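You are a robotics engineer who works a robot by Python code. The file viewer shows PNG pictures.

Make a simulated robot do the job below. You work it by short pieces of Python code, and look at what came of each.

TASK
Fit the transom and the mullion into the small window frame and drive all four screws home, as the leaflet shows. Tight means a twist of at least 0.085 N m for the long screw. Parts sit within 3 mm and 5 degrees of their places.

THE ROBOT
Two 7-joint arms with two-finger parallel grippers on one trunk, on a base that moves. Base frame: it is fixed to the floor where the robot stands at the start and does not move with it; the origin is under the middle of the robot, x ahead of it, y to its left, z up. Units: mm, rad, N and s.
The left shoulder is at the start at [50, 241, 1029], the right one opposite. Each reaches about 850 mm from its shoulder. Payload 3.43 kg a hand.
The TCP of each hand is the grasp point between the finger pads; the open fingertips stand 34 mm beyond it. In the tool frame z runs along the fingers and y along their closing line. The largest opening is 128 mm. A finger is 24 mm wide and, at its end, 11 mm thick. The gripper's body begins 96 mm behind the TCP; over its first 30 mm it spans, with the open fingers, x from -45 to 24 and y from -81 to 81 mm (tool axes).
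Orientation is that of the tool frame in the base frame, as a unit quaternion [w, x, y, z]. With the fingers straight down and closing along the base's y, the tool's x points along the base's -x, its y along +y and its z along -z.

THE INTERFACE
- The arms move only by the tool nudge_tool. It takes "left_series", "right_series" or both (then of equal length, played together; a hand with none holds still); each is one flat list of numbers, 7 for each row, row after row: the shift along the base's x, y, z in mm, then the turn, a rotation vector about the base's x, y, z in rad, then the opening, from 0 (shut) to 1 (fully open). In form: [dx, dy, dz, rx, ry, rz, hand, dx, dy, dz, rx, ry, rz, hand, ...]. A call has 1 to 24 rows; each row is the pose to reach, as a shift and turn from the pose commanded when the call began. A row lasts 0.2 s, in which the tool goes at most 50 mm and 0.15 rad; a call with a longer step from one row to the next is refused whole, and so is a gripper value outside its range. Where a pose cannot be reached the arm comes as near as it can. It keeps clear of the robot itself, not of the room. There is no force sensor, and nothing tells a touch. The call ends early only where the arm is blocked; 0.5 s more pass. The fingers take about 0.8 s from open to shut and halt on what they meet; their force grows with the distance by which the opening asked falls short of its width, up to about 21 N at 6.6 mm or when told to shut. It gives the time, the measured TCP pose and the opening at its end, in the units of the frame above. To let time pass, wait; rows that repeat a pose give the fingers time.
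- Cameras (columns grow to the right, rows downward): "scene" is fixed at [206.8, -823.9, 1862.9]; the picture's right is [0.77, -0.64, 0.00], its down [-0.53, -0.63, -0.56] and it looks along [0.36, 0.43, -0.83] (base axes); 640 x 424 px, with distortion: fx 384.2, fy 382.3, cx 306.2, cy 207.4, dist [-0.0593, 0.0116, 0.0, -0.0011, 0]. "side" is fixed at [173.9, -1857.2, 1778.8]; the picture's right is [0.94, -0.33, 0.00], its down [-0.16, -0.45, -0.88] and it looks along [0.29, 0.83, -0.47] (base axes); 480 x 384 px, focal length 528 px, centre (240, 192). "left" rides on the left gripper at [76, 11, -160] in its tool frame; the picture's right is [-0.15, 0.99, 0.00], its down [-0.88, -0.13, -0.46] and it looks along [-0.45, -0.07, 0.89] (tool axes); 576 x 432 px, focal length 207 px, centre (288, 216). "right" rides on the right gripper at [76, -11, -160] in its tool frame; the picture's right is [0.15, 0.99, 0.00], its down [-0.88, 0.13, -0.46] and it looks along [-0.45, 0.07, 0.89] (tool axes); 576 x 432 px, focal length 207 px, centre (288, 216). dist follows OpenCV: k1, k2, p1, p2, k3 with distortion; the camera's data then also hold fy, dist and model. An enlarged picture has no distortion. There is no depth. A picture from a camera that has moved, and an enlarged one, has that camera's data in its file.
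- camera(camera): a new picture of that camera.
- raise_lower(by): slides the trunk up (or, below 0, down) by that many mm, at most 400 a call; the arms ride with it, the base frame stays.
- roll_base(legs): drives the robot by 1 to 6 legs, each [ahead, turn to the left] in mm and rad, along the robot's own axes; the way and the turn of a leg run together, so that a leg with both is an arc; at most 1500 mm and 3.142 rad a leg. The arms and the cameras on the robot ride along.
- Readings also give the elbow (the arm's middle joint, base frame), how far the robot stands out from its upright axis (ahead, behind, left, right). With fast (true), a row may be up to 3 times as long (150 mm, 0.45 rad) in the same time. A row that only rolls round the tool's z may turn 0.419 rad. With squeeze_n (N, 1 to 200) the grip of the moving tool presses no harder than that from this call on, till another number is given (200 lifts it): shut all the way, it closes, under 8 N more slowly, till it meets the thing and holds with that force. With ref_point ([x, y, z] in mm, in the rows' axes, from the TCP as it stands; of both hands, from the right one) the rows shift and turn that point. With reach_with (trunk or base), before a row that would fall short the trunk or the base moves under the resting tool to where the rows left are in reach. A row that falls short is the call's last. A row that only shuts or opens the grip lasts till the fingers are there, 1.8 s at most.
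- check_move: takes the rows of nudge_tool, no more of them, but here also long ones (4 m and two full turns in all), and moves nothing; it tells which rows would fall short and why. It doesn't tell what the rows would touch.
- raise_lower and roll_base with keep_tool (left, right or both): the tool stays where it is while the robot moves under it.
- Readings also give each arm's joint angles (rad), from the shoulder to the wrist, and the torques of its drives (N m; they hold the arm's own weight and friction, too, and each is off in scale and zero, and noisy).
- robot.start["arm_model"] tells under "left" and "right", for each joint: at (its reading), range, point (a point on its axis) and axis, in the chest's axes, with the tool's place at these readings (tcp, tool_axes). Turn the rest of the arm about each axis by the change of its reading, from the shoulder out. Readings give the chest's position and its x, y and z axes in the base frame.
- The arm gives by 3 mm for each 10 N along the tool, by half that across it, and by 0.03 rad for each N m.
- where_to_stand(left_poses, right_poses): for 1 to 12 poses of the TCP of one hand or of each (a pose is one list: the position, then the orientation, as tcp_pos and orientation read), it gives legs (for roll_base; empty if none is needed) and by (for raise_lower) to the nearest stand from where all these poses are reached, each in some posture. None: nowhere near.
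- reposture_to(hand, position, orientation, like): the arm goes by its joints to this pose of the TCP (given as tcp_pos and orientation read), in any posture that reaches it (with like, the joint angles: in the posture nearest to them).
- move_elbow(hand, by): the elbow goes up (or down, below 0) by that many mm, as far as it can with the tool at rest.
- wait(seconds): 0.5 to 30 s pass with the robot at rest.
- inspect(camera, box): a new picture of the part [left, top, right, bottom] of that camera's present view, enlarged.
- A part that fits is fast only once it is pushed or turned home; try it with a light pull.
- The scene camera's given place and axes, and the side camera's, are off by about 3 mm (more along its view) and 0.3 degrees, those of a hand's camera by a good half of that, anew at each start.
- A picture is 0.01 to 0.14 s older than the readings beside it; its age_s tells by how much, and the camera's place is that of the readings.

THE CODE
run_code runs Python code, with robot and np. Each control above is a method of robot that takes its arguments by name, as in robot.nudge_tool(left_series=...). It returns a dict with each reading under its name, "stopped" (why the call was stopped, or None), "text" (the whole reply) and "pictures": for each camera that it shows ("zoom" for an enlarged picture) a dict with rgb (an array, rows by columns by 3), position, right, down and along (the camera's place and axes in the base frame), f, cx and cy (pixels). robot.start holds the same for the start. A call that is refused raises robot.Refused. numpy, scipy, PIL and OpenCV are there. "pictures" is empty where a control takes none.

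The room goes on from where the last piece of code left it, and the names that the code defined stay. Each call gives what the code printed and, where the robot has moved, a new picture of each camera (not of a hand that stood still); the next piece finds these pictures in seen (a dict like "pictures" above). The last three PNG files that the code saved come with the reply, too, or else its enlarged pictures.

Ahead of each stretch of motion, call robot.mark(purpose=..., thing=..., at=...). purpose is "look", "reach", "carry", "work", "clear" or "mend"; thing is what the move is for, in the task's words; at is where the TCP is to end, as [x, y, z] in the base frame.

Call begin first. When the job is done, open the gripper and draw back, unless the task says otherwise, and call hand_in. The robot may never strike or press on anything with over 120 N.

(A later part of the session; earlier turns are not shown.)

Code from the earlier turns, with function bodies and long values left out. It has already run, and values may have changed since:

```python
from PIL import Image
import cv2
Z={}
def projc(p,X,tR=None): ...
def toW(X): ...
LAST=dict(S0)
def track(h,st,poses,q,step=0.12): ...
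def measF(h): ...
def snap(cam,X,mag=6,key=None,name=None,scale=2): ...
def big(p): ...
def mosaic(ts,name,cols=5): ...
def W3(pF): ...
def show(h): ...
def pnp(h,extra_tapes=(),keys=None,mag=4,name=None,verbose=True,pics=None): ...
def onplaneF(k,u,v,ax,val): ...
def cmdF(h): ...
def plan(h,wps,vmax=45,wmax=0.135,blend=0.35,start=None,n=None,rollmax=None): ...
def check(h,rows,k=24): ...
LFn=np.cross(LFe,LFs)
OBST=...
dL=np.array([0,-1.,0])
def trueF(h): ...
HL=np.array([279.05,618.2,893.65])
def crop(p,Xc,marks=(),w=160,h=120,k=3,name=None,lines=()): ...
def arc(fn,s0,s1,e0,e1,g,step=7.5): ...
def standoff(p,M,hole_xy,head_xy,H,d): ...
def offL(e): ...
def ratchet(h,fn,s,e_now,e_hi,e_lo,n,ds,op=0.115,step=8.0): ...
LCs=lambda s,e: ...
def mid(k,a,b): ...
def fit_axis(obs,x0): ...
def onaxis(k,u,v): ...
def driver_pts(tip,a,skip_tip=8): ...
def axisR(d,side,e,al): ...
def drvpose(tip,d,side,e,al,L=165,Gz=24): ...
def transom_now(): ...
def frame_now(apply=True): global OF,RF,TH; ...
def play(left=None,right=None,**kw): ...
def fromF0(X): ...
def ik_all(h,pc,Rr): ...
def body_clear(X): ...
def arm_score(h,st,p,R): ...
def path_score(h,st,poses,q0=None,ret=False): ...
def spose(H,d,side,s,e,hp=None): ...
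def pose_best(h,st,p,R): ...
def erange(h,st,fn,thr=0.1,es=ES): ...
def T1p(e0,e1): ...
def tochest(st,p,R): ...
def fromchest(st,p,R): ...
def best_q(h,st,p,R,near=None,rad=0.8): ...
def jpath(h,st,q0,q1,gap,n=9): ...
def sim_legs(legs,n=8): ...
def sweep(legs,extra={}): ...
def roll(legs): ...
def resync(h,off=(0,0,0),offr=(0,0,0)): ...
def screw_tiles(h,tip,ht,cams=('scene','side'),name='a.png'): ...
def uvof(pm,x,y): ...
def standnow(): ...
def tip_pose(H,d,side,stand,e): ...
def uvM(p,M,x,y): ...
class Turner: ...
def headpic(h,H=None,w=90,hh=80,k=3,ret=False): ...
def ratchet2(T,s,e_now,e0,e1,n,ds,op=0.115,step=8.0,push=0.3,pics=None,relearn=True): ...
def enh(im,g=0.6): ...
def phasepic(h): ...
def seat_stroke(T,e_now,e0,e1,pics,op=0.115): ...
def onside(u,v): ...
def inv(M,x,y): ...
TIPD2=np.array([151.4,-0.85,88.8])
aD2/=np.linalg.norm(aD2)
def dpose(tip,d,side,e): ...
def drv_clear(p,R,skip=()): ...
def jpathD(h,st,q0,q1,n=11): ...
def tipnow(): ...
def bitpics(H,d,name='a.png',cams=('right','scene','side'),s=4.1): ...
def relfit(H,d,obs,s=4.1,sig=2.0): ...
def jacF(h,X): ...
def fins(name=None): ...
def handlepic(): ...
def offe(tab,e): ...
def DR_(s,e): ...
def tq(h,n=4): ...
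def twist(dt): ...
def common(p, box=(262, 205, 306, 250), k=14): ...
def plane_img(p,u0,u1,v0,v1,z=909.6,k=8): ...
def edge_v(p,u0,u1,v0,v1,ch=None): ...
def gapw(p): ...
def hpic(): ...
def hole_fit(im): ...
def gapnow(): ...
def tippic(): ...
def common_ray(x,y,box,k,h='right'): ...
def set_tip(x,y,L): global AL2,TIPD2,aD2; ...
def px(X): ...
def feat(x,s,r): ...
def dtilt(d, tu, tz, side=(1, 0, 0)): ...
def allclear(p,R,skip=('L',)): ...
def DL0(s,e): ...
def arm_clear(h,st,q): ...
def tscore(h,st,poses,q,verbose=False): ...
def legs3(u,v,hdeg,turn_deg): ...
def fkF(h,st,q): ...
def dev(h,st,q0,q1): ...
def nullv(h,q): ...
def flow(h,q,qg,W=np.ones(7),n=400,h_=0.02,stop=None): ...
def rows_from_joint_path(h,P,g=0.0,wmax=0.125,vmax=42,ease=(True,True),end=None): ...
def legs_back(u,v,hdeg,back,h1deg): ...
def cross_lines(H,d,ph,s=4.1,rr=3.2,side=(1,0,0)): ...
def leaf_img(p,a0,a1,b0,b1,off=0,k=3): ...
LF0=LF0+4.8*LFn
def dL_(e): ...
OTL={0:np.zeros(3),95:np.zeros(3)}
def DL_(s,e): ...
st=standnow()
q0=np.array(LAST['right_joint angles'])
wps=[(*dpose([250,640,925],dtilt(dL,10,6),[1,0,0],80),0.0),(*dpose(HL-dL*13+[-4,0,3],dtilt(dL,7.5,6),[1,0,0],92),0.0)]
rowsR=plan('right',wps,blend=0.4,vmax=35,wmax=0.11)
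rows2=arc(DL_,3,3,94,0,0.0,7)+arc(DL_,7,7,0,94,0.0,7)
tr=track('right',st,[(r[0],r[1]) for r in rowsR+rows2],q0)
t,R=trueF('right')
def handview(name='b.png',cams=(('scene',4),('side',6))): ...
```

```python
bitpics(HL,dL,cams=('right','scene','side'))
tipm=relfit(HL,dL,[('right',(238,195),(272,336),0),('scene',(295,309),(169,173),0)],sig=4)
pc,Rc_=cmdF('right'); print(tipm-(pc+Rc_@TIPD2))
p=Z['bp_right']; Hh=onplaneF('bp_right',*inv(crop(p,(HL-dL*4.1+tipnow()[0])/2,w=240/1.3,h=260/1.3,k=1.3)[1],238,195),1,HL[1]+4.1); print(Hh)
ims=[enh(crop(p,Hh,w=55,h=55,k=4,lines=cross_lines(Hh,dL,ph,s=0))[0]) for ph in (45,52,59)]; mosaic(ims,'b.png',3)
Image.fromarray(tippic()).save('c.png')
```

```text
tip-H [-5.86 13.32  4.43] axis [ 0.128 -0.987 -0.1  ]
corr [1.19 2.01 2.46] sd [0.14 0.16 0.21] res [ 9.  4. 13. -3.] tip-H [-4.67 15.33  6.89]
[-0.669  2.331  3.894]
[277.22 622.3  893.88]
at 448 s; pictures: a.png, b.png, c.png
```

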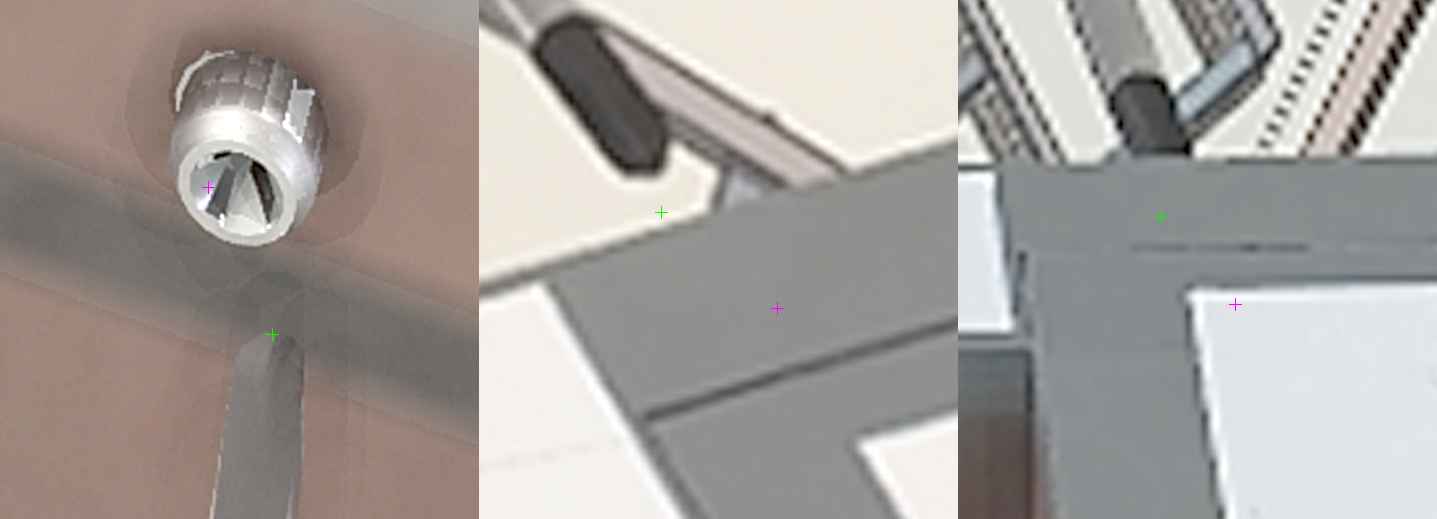

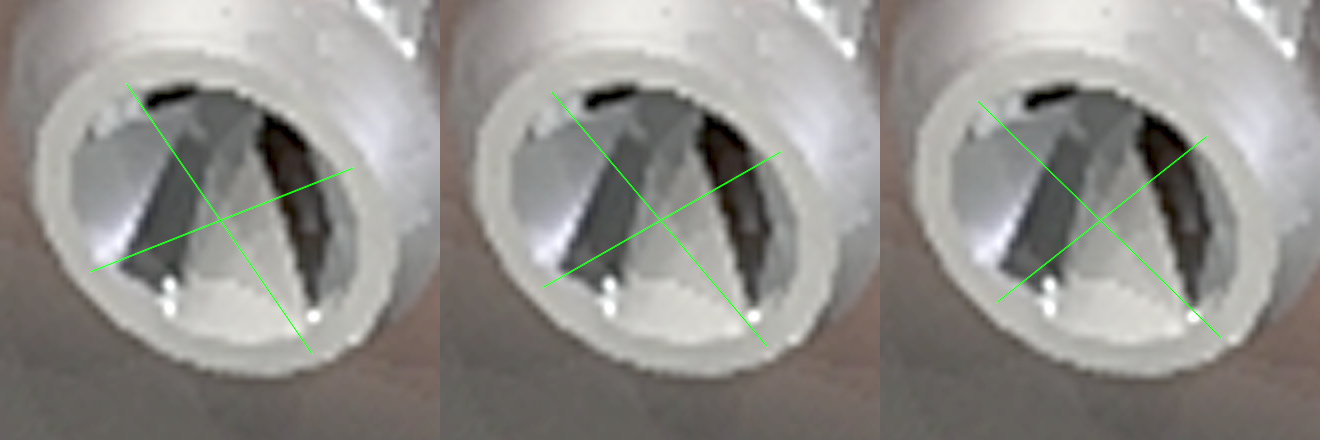

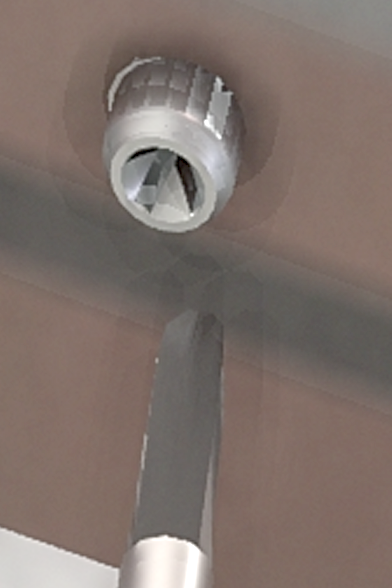

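```python
tipm=relfit(HL,dL,[('right',(238,195),(272,336),0),('scene',(292,309),(169,173),0),('scene',(292,309),(72,38),15.2),('side',(272,304),(180,88),15.2)],sig=4)
o=tipm-(pc+Rc_@TIPD2); print(o); OTL={0:o.copy(),95:o.copy()}
robot.mark(purpose='work',thing='left side screw, tighten with the screwdriver',at=W3(DL_(0,94)[0]))
print(allclear(*dpose(HL-dL*5,dL_(94),[1,0,0],94)))
r=play(right=plan('right',[(*DL_(8,93.5),0.0),(*DL_(5.0,94),0.0)],vmax=4)); show('right'); pnp('right',verbose=False); bitpics(HL,dL,cams=('right','scene','side')); handview()
```

```text
corr [1.1  2.27 2.88] sd [0.11 0.13 0.14] res [10.  4.  8. -9.  9.  0. -3.  5.] tip-H [-4.76 15.59  7.31]
[-0.758  2.595  4.309]
(10.8, 'leaf')
right t=449.5 pos [262.3 789.7 927.6] gap 33.0 q [ 0.73  1.29 -0.3   0.95  0.8  -1.91 -1.44] elbow [ -12.  785. 1092.] | meas-cmd [-0.8  2.2  1.5] [-0.001 -0.006  0.   ] tq [7.31, 11.68, 4.8, 2.68, -0.3, -0.15, -0.01] chest [193.1, 675.3, 1147.0]
tip-H [-3.81  3.64 -3.51] axis [ 0.105 -0.99  -0.088]
at 450 s; pictures: scene, right, side, a.png, b.png
```

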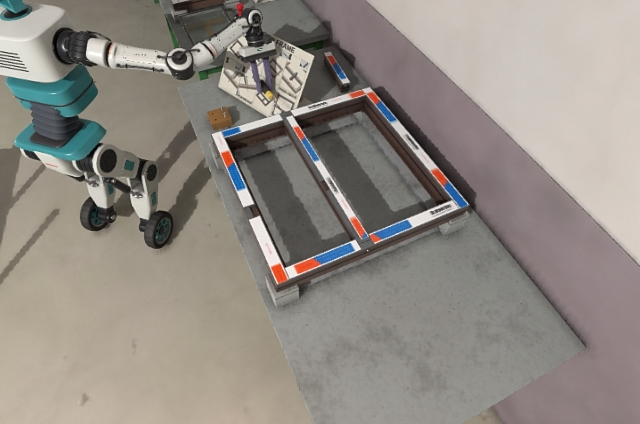

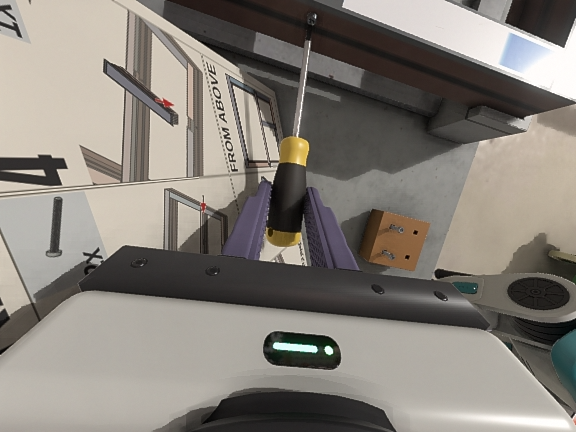

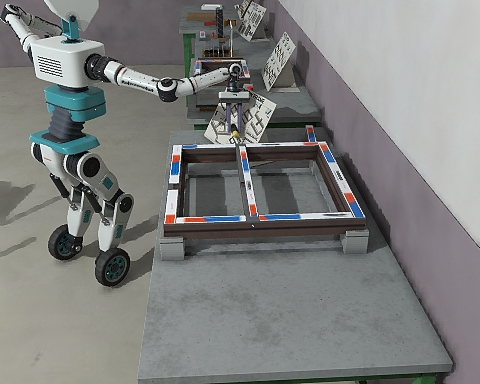

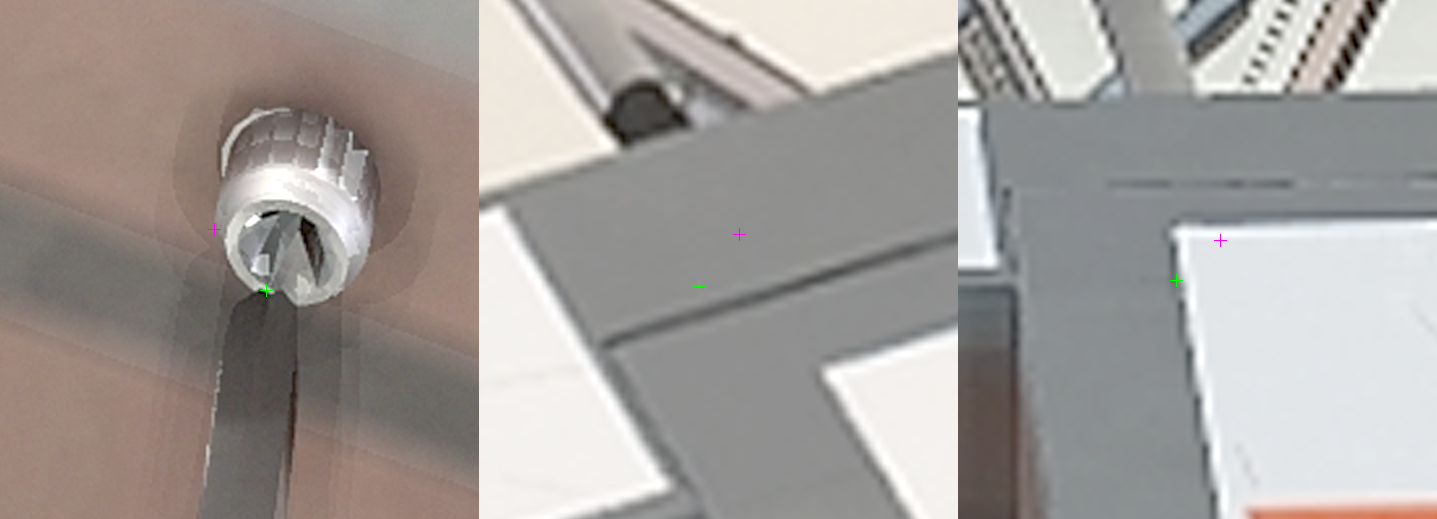

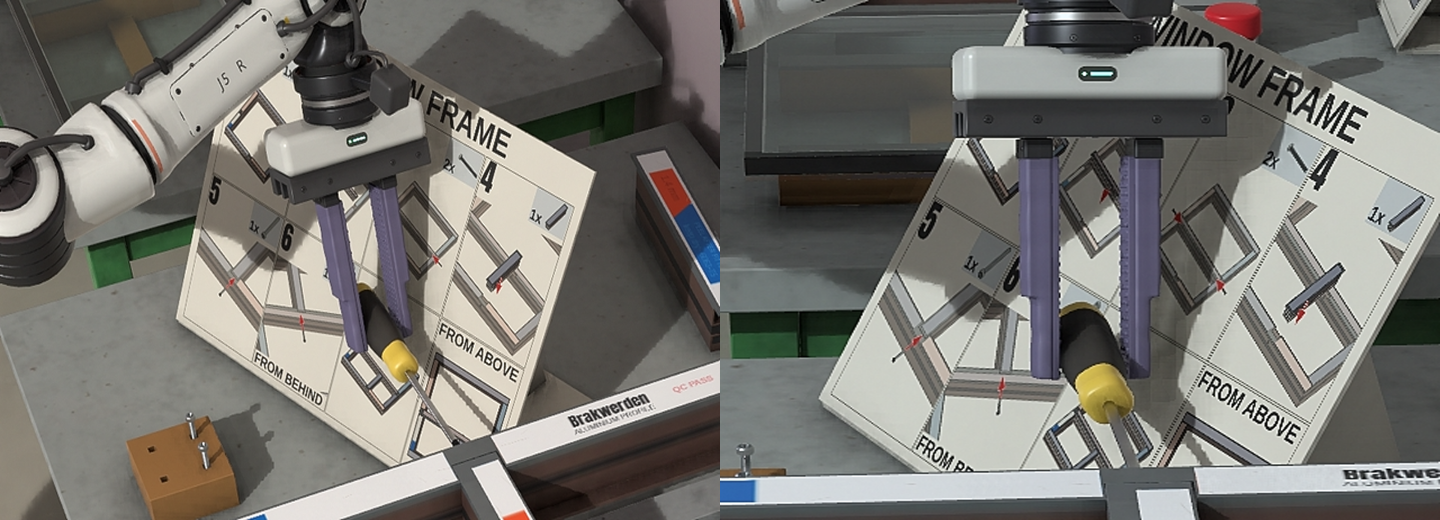

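```python
tipm=relfit(HL,dL,[('right',(286,252),(266,292),0),('scene',(257,235),(163,101),15.2)],sig=6)
pc,Rc_=cmdF('right'); print(tipm-(pc+Rc_@TIPD2))
a=tipnow()[1]
for c,k in (('side',4.0),):
    p=Z['bp_side']; M=crop(p,(HL-dL*4.1+tipnow()[0])/2,w=240/k,h=260/k,k=k)[1]
    for b in (10,15,20,25): print((M@[*projc(p,toW(tipm-a*b)),1]).round(0))
```

```text
corr [4.39 2.13 2.6 ] sd [0.14 0.16 0.21] res [0. 0. 0. 0.] tip-H [ 0.58  5.77 -0.91]
[-0.077  3.376  3.313]
[248. 188.]
[238. 161.]
[228. 134.]
[219. 107.]
at 450 s; pictures: none, as the robot has not moved
```

```python
o=np.array([-0.1,3.2,3.6]); OTL={0:np.array([-0.5,2.0,2.0]),95:o.copy()}
r=play(right=plan('right',[(*DL_(4.5,94),0.0),(*DL_(-1.2,94),0.0)],vmax=2.5)); show('right')
def fins2():
    t,R=trueF('right'); p=snap('right',toW(t+R@(TIPD2-aD2*4)),6); return enh(common(p,box=(296,4,324,44),k=14))
F0=fins2(); Image.fromarray(F0).save('a.png')
```

```text
right t=451.1 pos [262.1 787.2 926.6] gap 33.0 q [ 0.74  1.29 -0.31  0.93  0.8  -1.91 -1.46] elbow [ -17.  789. 1093.] | meas-cmd [-1.1  6.5  0.3] [ 0.    -0.001 -0.004] tq [6.6, 13.81, 3.66, 0.65, -1.72, -0.24, -0.21] chest [193.0, 675.9, 1146.2]
at 451 s; pictures: scene, right, side, a.png
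```

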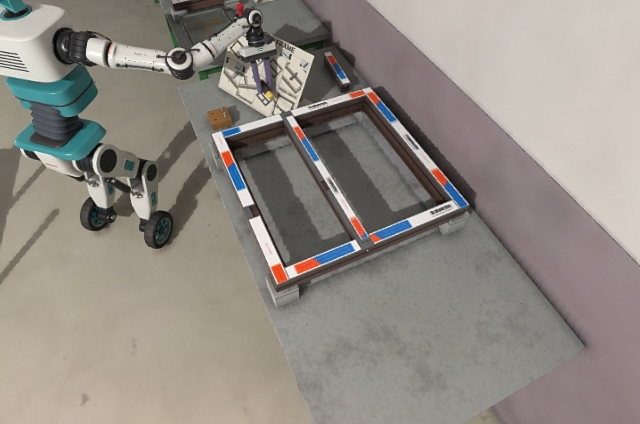

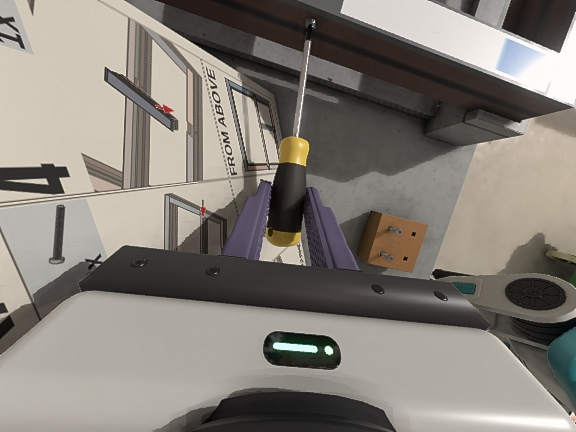

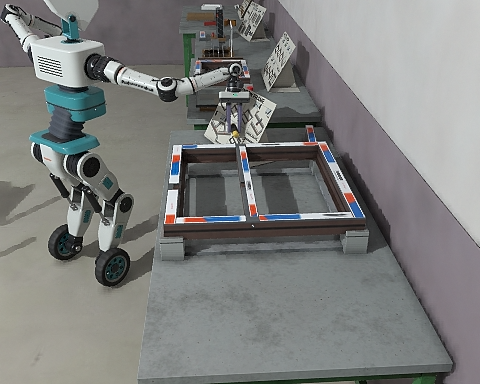

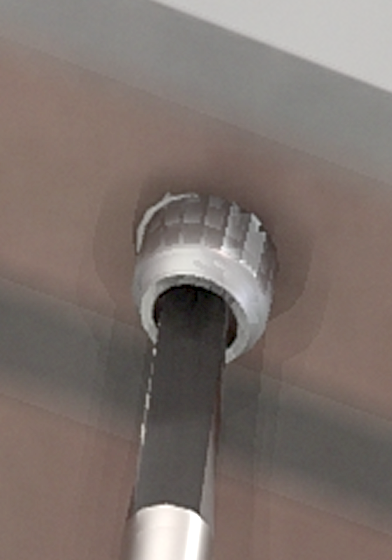

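```python
H0=hpic()
r=play(right=arc(DL_,-0.6,-0.4,94,49,0.0,4.5),squeeze_n=9); show('right'); F1=fins2(); H1=hpic(); gapnow(); mosaic([F0,F1],'a.png',2); mosaic([H0,H1],'b.png',2)
```

```text
right t=453.5 pos [249.4 784.1 919.5] gap 32.8 q [ 0.36  2.03 -1.01  1.84  0.88 -0.86 -0.08] elbow [ -98.  711. 1265.] | meas-cmd [-0.6  2.1  1.1] [-0.006 -0.003  0.008] tq [3.77, 13.02, 4.8, -3.57, -0.19, -1.04, 0.06] chest [191.7, 675.7, 1145.9]
transom end - frame tape -6.992 gap (np.float32(1.11), np.float64(17.32)) frame 34.59
at 454 s; pictures: scene, right, side, a.png, b.png
```

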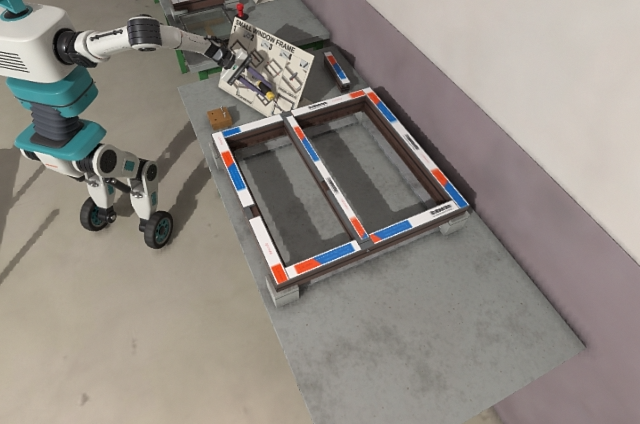

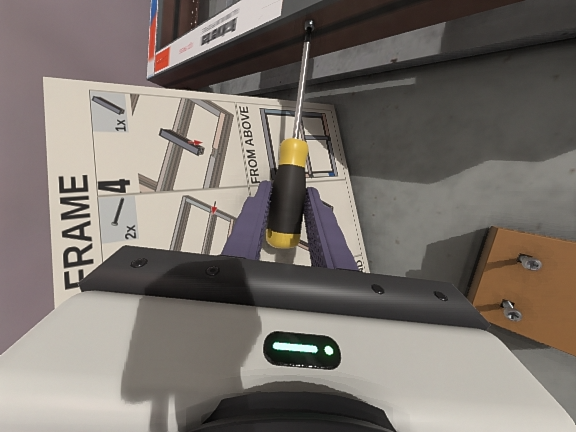

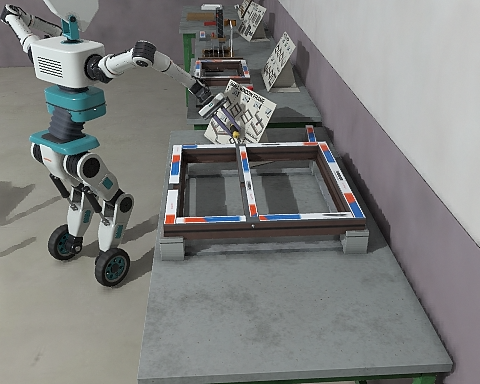

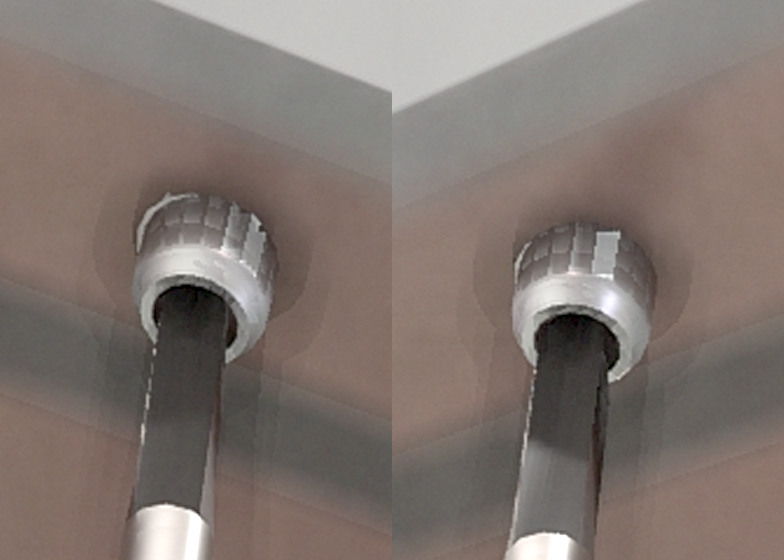

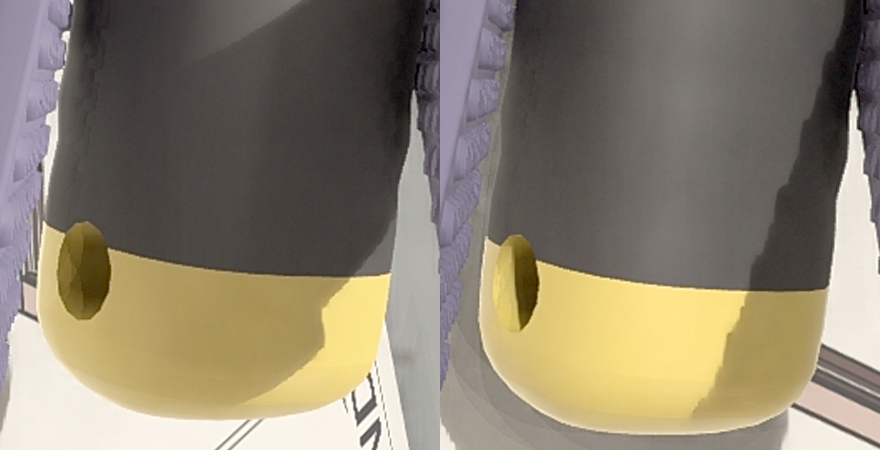

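```python
r=play(right=arc(DL_,-0.5,-1.0,49,27,0.0,4)); show('right'); F2=fins2(); H2=hpic(); gapnow(); mosaic([H1,H2],'b.png',2)
mosaic([cv2.resize(F[170:400,100:300],None,fx=2.4,fy=2.4,interpolation=cv2.INTER_CUBIC) for F in (F0,F1,F2)],'a.png',3)
```

```text
right t=455.3 pos [245.  784.6 913.7] gap 32.8 q [ 0.47  1.95 -1.27  1.99  0.18 -1.06  0.59] elbow [ -89.  702. 1234.] | meas-cmd [-0.6  2.8  1.6] [-0.006 -0.003  0.007] tq [2.96, 12.22, 4.06, -2.51, -0.1, -1.15, 0.0] chest [191.9, 675.7, 1145.9]
transom end - frame tape -6.996 gap (np.float32(1.1), np.float64(17.32)) frame 34.59
at 455 s; pictures: scene, right, side, b.png, a.png
```

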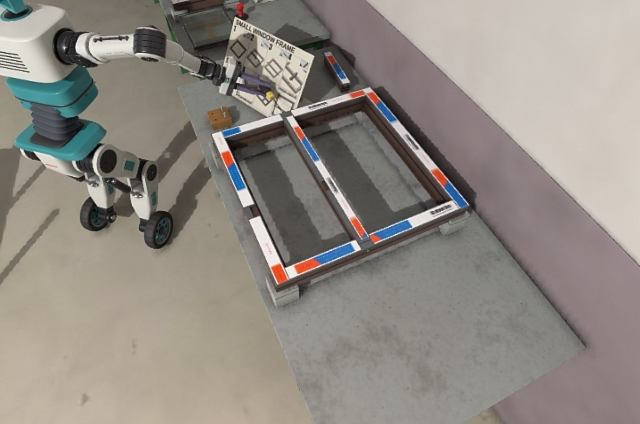

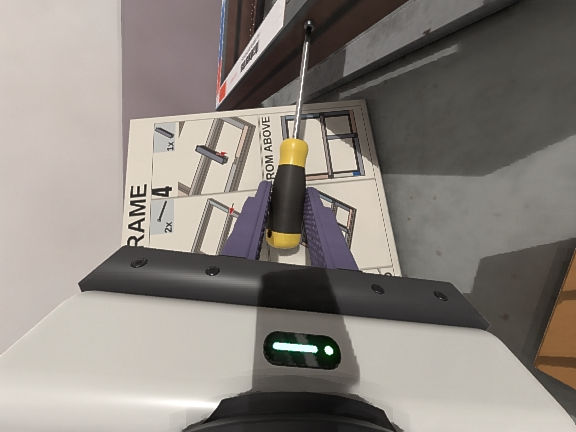

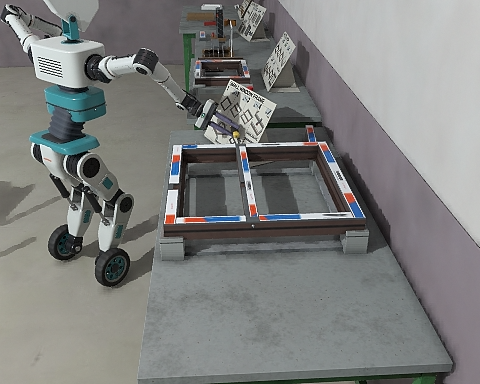

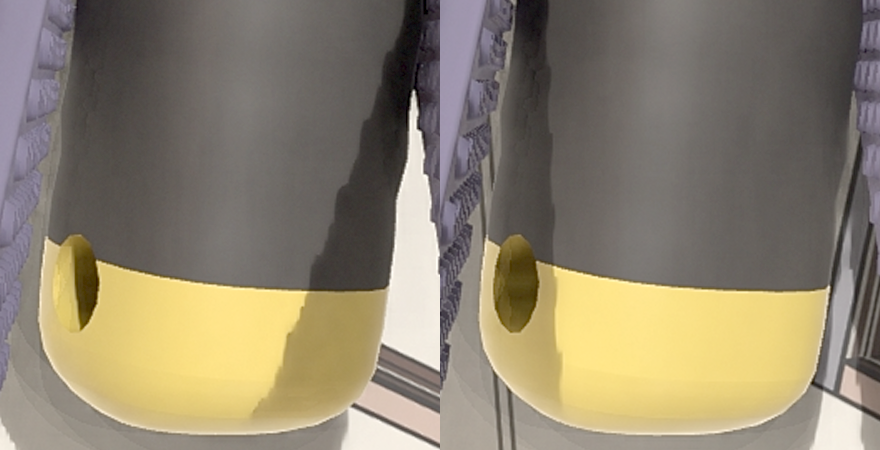

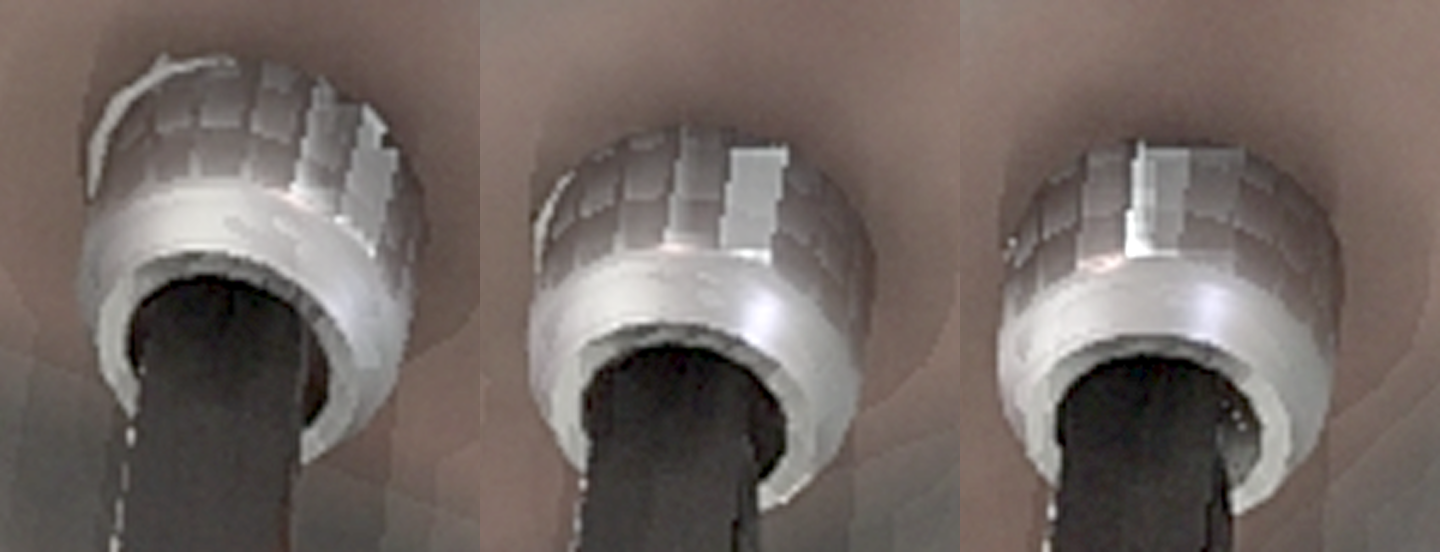

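```python
r=play(right=arc(DL_,-1.0,-1.0,27,12,0.0,3.5)); show('right'); F3=fins2(); H3=hpic(); print(allclear(*measF('right')))
mosaic([F0,F2,F3],'a.png',3); mosaic([H2,H3],'b.png',2)
```

```text
right t=456.8 pos [243.7 784.4 907.7] gap 32.8 q [ 0.46  1.82 -1.38  1.96 -0.12 -1.32  0.88] elbow [ -72.  707. 1200.] | meas-cmd [-0.1  2.3  0.5] [-0.012 -0.002 -0.   ] tq [2.92, 11.66, 4.26, -1.75, -0.24, -1.27, 0.02] chest [191.8, 675.6, 1145.9]
(13.8, 'leaf')
at 457 s; pictures: scene, right, side, a.png, b.png
```

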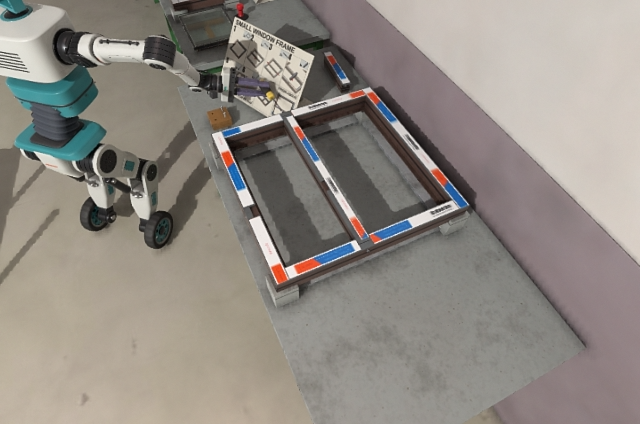

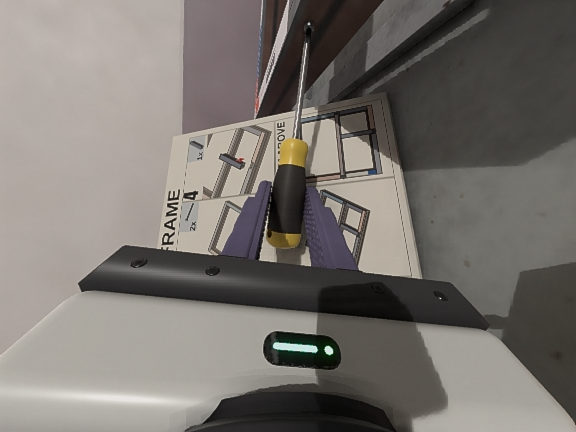

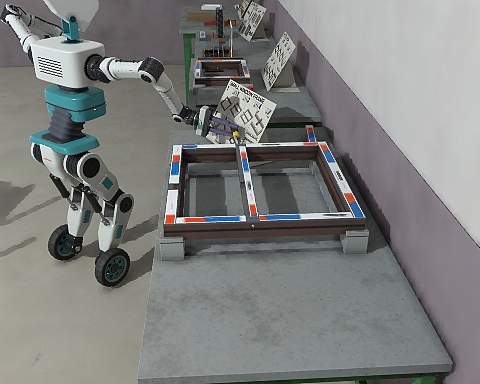

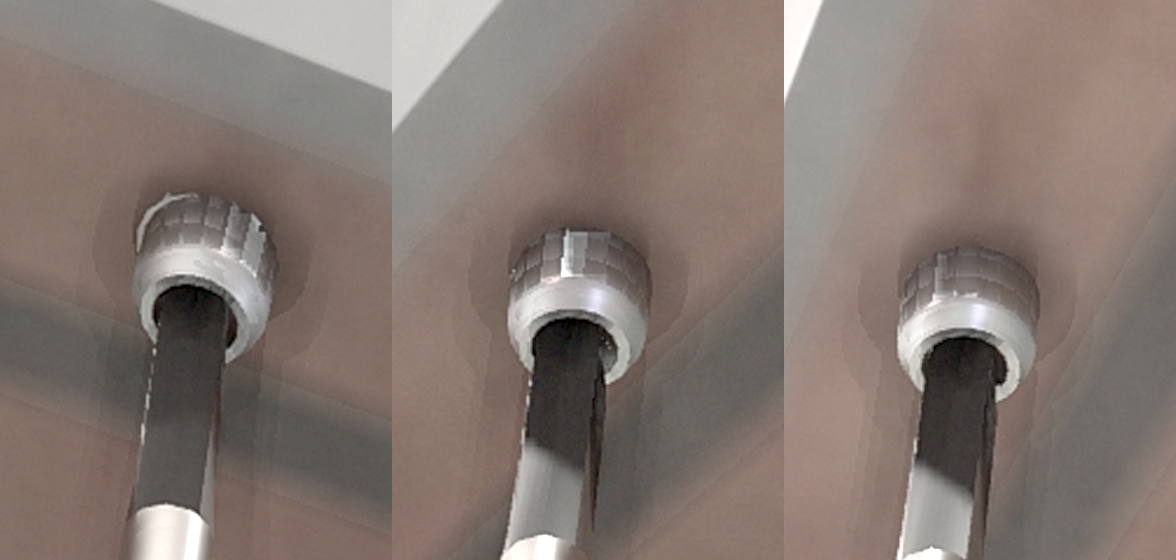

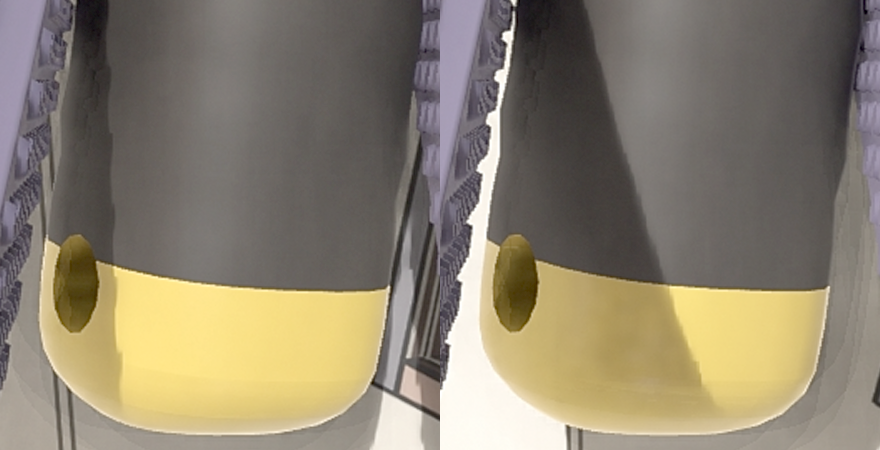

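```python
def facet(Fs,name='a.png'): mosaic([cv2.resize(F[200:420,90:290],None,fx=2.4,fy=2.4,interpolation=cv2.INTER_CUBIC) for F in Fs],name,len(Fs))
r=play(right=arc(DL_,-1.2,-1.4,12,0,0.0,3)); show('right'); F4=fins2(); H4=hpic(); print(allclear(*measF('right'))); gapnow()
facet([F3,F4]); mosaic([H3,H4],'b.png',2); handview('c.png')
```

```text
right t=458.2 pos [247.9 784.9 909.9] gap 32.8 q [ 0.45  1.7  -1.42  1.87 -0.24 -1.51  1.05] elbow [ -61.  716. 1168.] | meas-cmd [0.2 2.4 0.9] [-0.004  0.003  0.   ] tq [4.18, 12.08, 4.42, -1.15, -0.39, -1.19, 0.13] chest [191.7, 675.7, 1145.9]
(8.6, 'block')
transom end - frame tape -7.0 gap (np.float32(1.1), np.float64(17.32)) frame 34.59
at 458 s; pictures: scene, right, side, a.png, b.png, c.png
```

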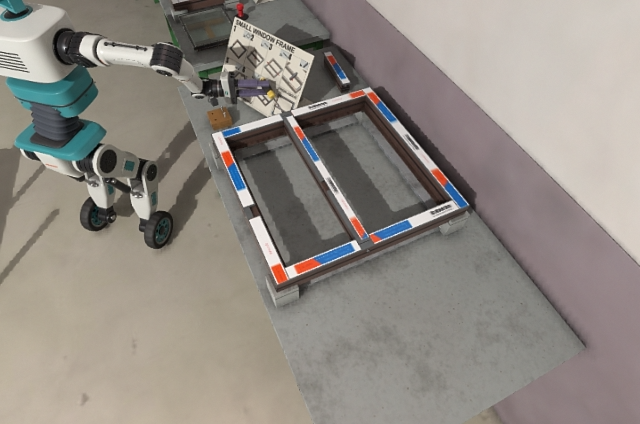

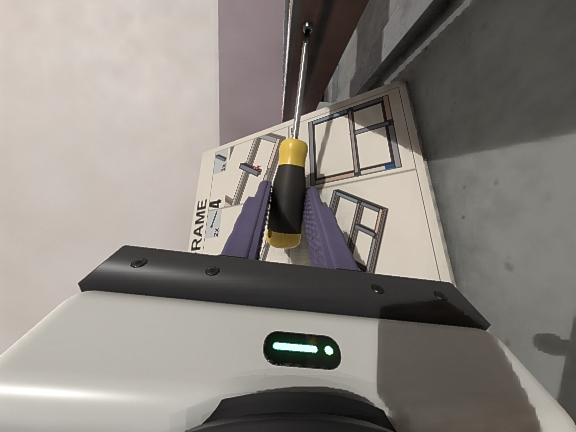

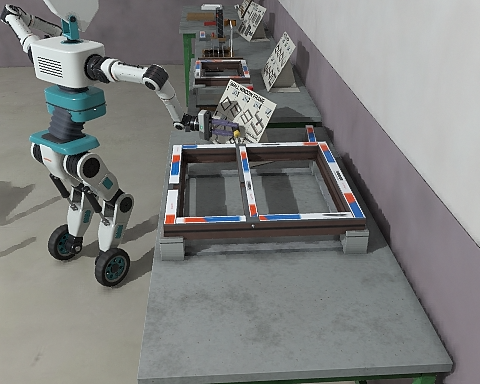

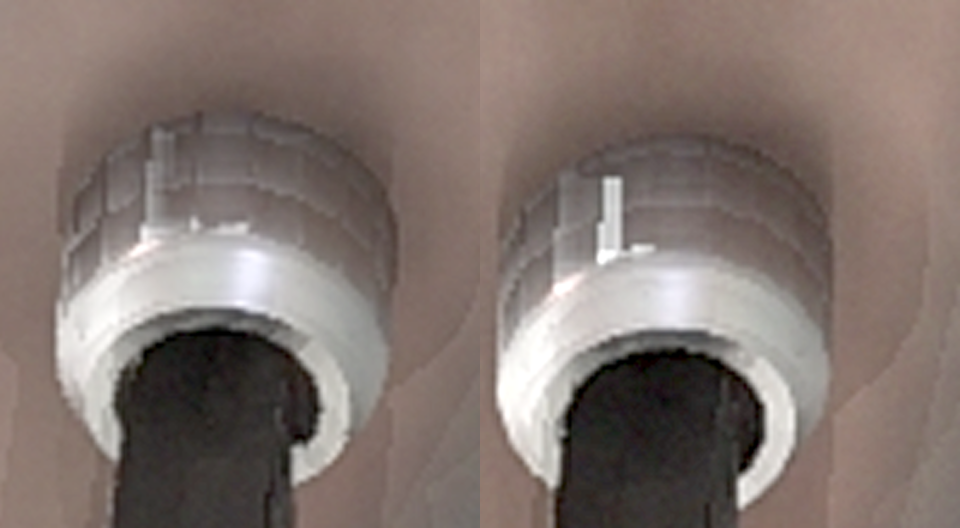

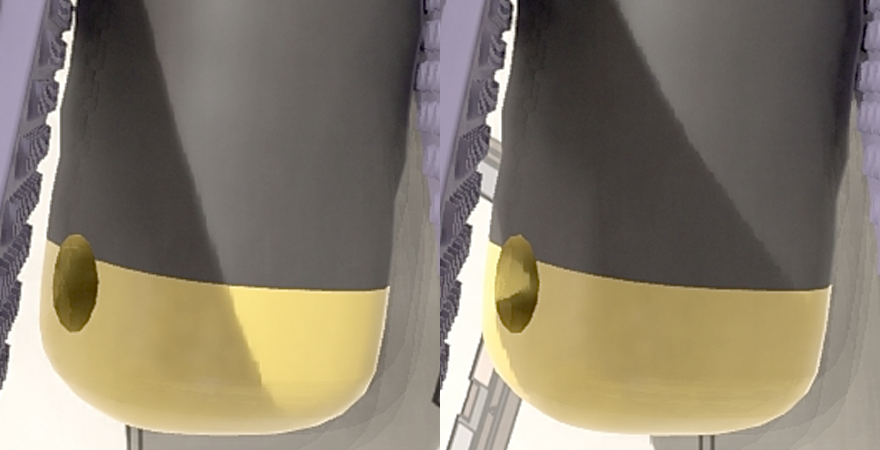

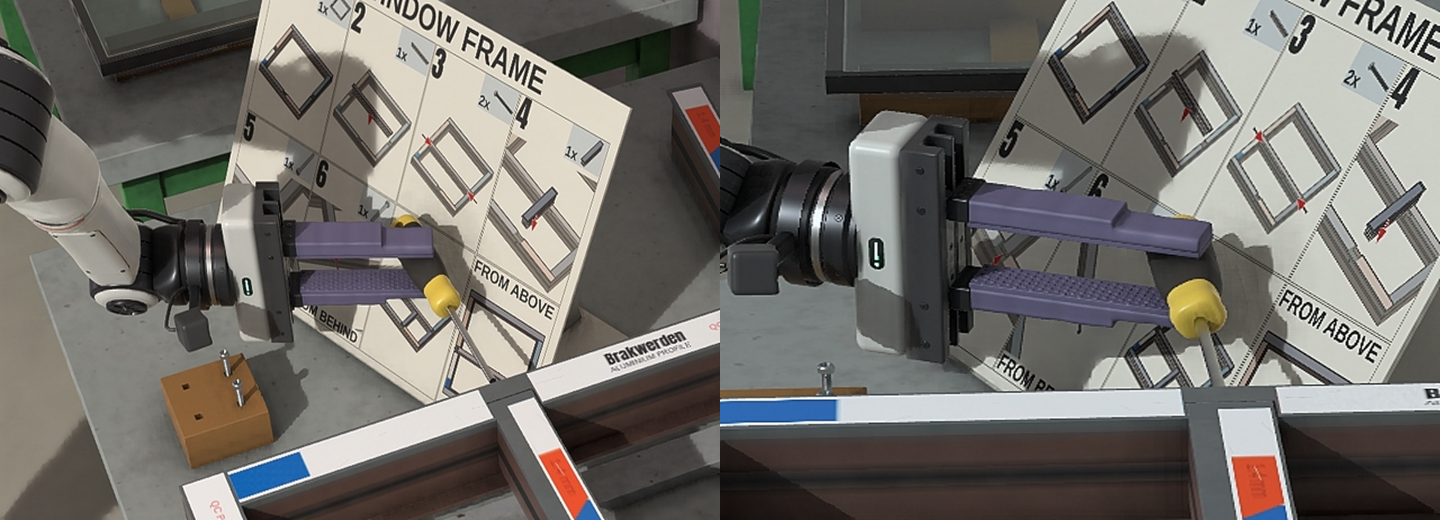

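```python
OBST['block']=([30,769,780],[109,848,815]); OBST['sb']=([84,823,815],[94.5,833.5,838]); OBST['sd']=([84,783,815],[94.5,793.5,838])
for e in (0,-5,-10,-15,-20):
    out=[]
    for tmax in (6,7,8):
        out.append(max((allclear(*dpose(HL-dL*4,dtilt(dL,tmax*np.cos(a),tmax*np.sin(a)),[1,0,0],e)),round(np.degrees(a))) for a in np.radians(np.arange(30,91,5))))
    print(e,out,allclear(*dpose(HL-dL*4,dL_(e),[1,0,0],e)))
```

```text
0 [((7.6, 'leaf'), 65), ((9.8, 'leaf'), 65), ((12.4, 'sb'), 60)] (9.6, 'sb')
-5 [((7.7, 'leaf'), 55), ((8.6, 'leaf'), 65), ((9.7, 'leaf'), 70)] (8.1, 'sb')
-10 [((5.2, 'block'), 65), ((6.6, 'leaf'), 70), ((8.8, 'block'), 65)] (4.4, 'block')
-15 [((5.9, 'leaf'), 55), ((8.3, 'leaf'), 55), ((9.0, 'leaf'), 65)] (7.6, 'leaf')
-20 [((2.8, 'block'), 70), ((4.3, 'leaf'), 75), ((6.2, 'leaf'), 75)] (0.8, 'block')
at 458 s; pictures: none, as the robot has not moved
```

```python
rows=[(*DL_(-1.4,0),0.0)]+plan('right',[(*DL_(5.5,1),0.0)],vmax=5)
rows+=arc(DL_,6.5,7,1,70,0.0,7)[:-1]+arc(DL_,7,7,68,94,0.0,4.5)[1:]
print(min(allclear(r[0],r[1]) for r in rows[4:]))
r=play(right=rows,squeeze_n=200); show('right'); Image.fromarray(tippic()).save('b.png'); bitpics(HL,dL,cams=('right','scene','side'))
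```

```text
(9.2, 'leaf')
right t=462.6 pos [261.7 791.1 928.4] gap 32.4 q [ 0.72  1.29 -0.3   0.95  0.8  -1.91 -1.43] elbow [ -18.  787. 1093.] | meas-cmd [-0.6  2.3  1.4] [-0.007 -0.005 -0.003] tq [8.03, 10.85, 4.2, 2.15, -0.5, -0.34, -0.07] chest [192.5, 675.0, 1150.8]
tip-H [-2.38  4.34  0.84] axis [ 0.104 -0.991 -0.079]
at 463 s; pictures: scene, right, side, b.png, a.png
```

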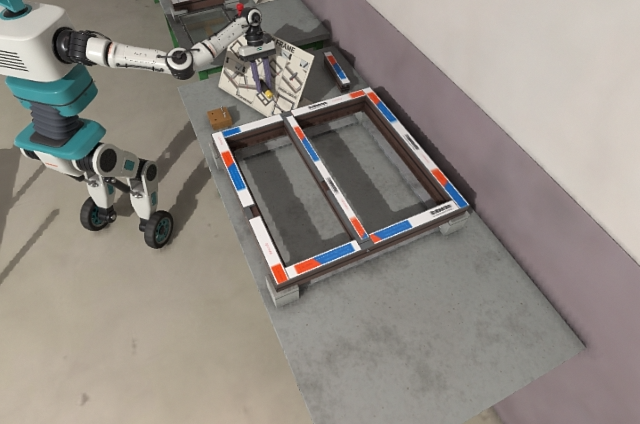

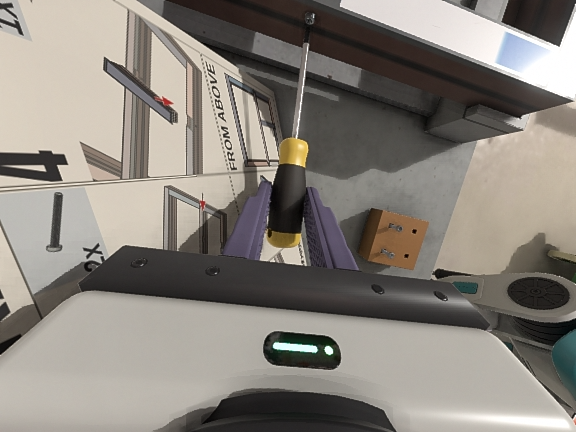

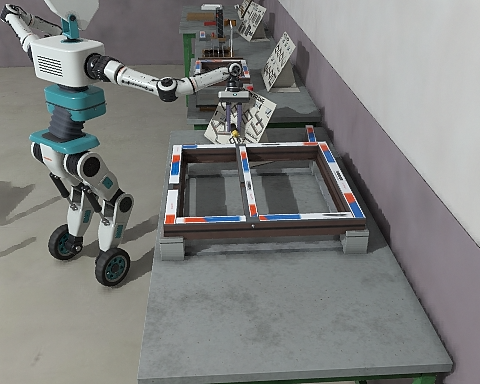

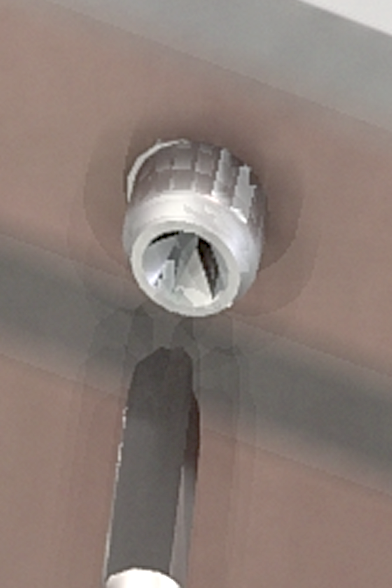

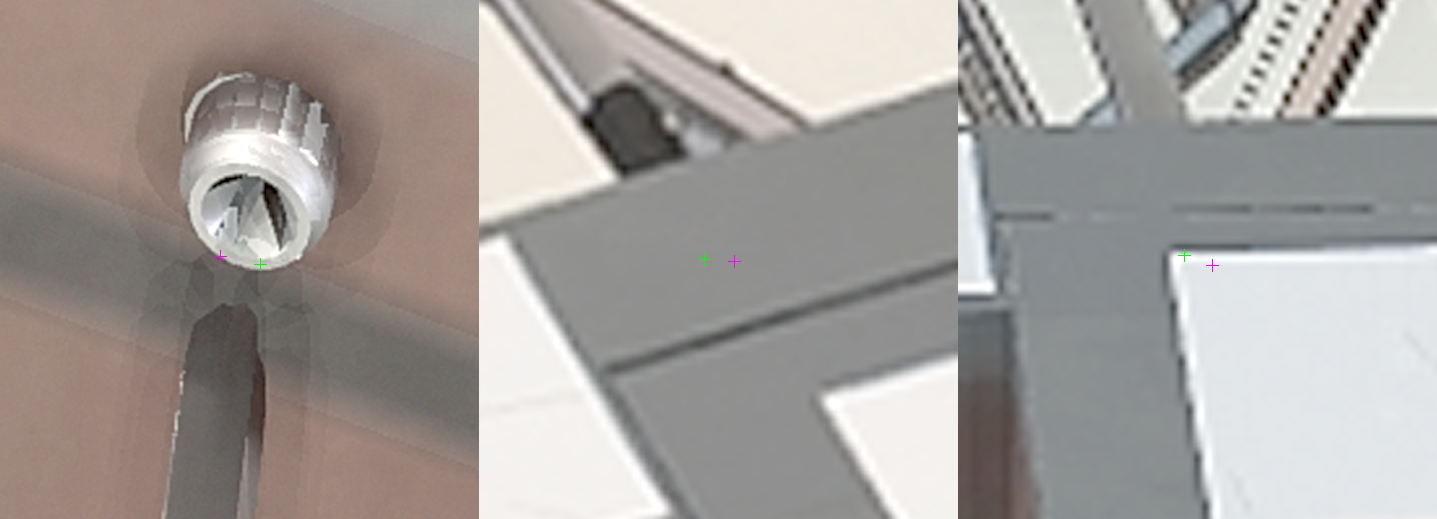

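```python
tip_old=tipnow()[0]; a_old=tipnow()[1]
tipm=relfit(HL,dL,[('right',(248,217),(229,306),0),('scene',(252,262),(137,104),15.2)],sig=6)
set_tip(169,350,159.2)
pc,Rc_=cmdF('right'); print(tipm-(pc+Rc_@TIPD2), OTL)
```

```text
corr [ 2.27  4.42 -1.11] sd [0.14 0.17 0.21] res [ 0.  0.  0. -0.] tip-H [-0.11  8.76 -0.27]
tip [144.7   -2.37  90.35] was [146.58  -1.1   89.35]
65.36701394500516
[-0.908  3.409  4.678] {0: array([-0.5,  2. ,  2. ]), 95: array([-0.1,  3.2,  3.6])}
at 463 s; pictures: none, as the robot has not moved
```

```python
OTL={0:np.array([-0.5,1.8,2.5]),50:np.array([-0.6,1.8,3.0]),95:np.array([-0.7,3.3,4.5])}
print(allclear(*dpose(HL-dL*5,dL_(95),[1,0,0],95)))
r=play(right=plan('right',[(*DL_(4.8,94.5),0.0),(*DL_(-1.0,94.5),0.0)],vmax=2.8)); show('right')
def fins2():
    t,R=trueF('right'); p=snap('right',toW(t+R@(TIPD2-aD2*4)),6); return enh(common(p,box=(294,8,322,48),k=14))
F0=fins2(); H0=hpic(); Image.fromarray(F0).save('a.png')
```

```text
(10.2, 'leaf')
right t=464.0 pos [264.  783.9 927.7] gap 32.4 q [ 0.75  1.28 -0.32  0.91  0.77 -1.91 -1.46] elbow [ -13.  792. 1092.] | meas-cmd [-0.1  4.1  2.4] [-0.004 -0.004  0.001] tq [7.17, 12.72, 3.74, 1.19, -1.32, -0.19, -0.18] chest [192.4, 675.5, 1150.8]
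at 464 s; pictures: scene, right, side, a.png
```

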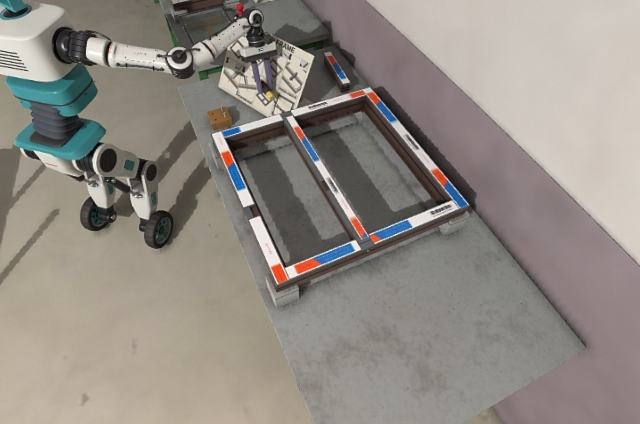

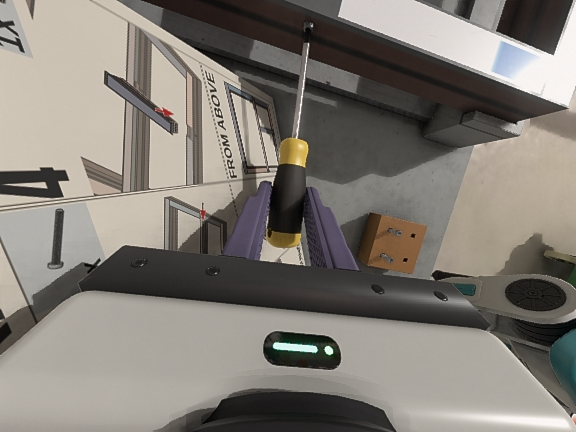

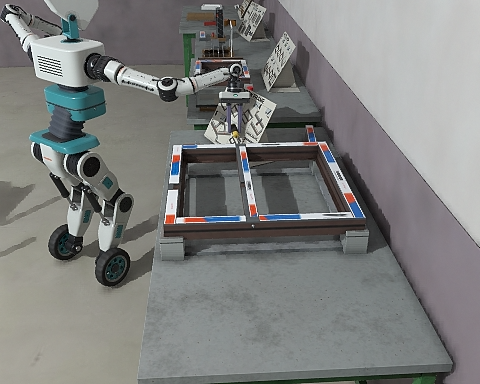

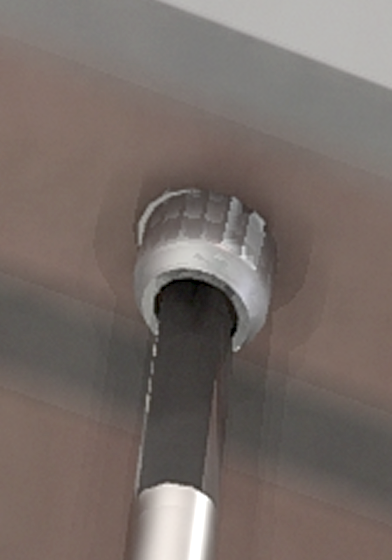

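```python
r=play(right=arc(DL_,-1.3,-1.3,94.5,67.5,0.0,4),squeeze_n=10); show('right'); F1=fins2(); H1=hpic(); gapnow()
def facet(Fs,name='a.png'): mosaic([cv2.resize(F[150:520,100:300],None,fx=2,fy=2,interpolation=cv2.INTER_CUBIC) for F in Fs],name,len(Fs))
facet([F0,F1]); mosaic([H0,H1],'b.png',2)
```

```text
right t=465.8 pos [255.1 782.  922.8] gap 29.3 q [ 0.25  1.95 -0.74  1.56  1.4  -1.05 -0.71] elbow [ -76.  725. 1245.] | meas-cmd [-0.5  1.6  1.2] [-0.006  0.004  0.008] tq [5.37, 13.52, 5.85, -3.57, -0.48, -0.44, 0.06] chest [192.8, 676.2, 1143.9]
transom end - frame tape -6.989 gap (np.float32(1.11), np.float64(17.31)) frame 34.59
at 466 s; pictures: scene, right, side, a.png, b.png
```

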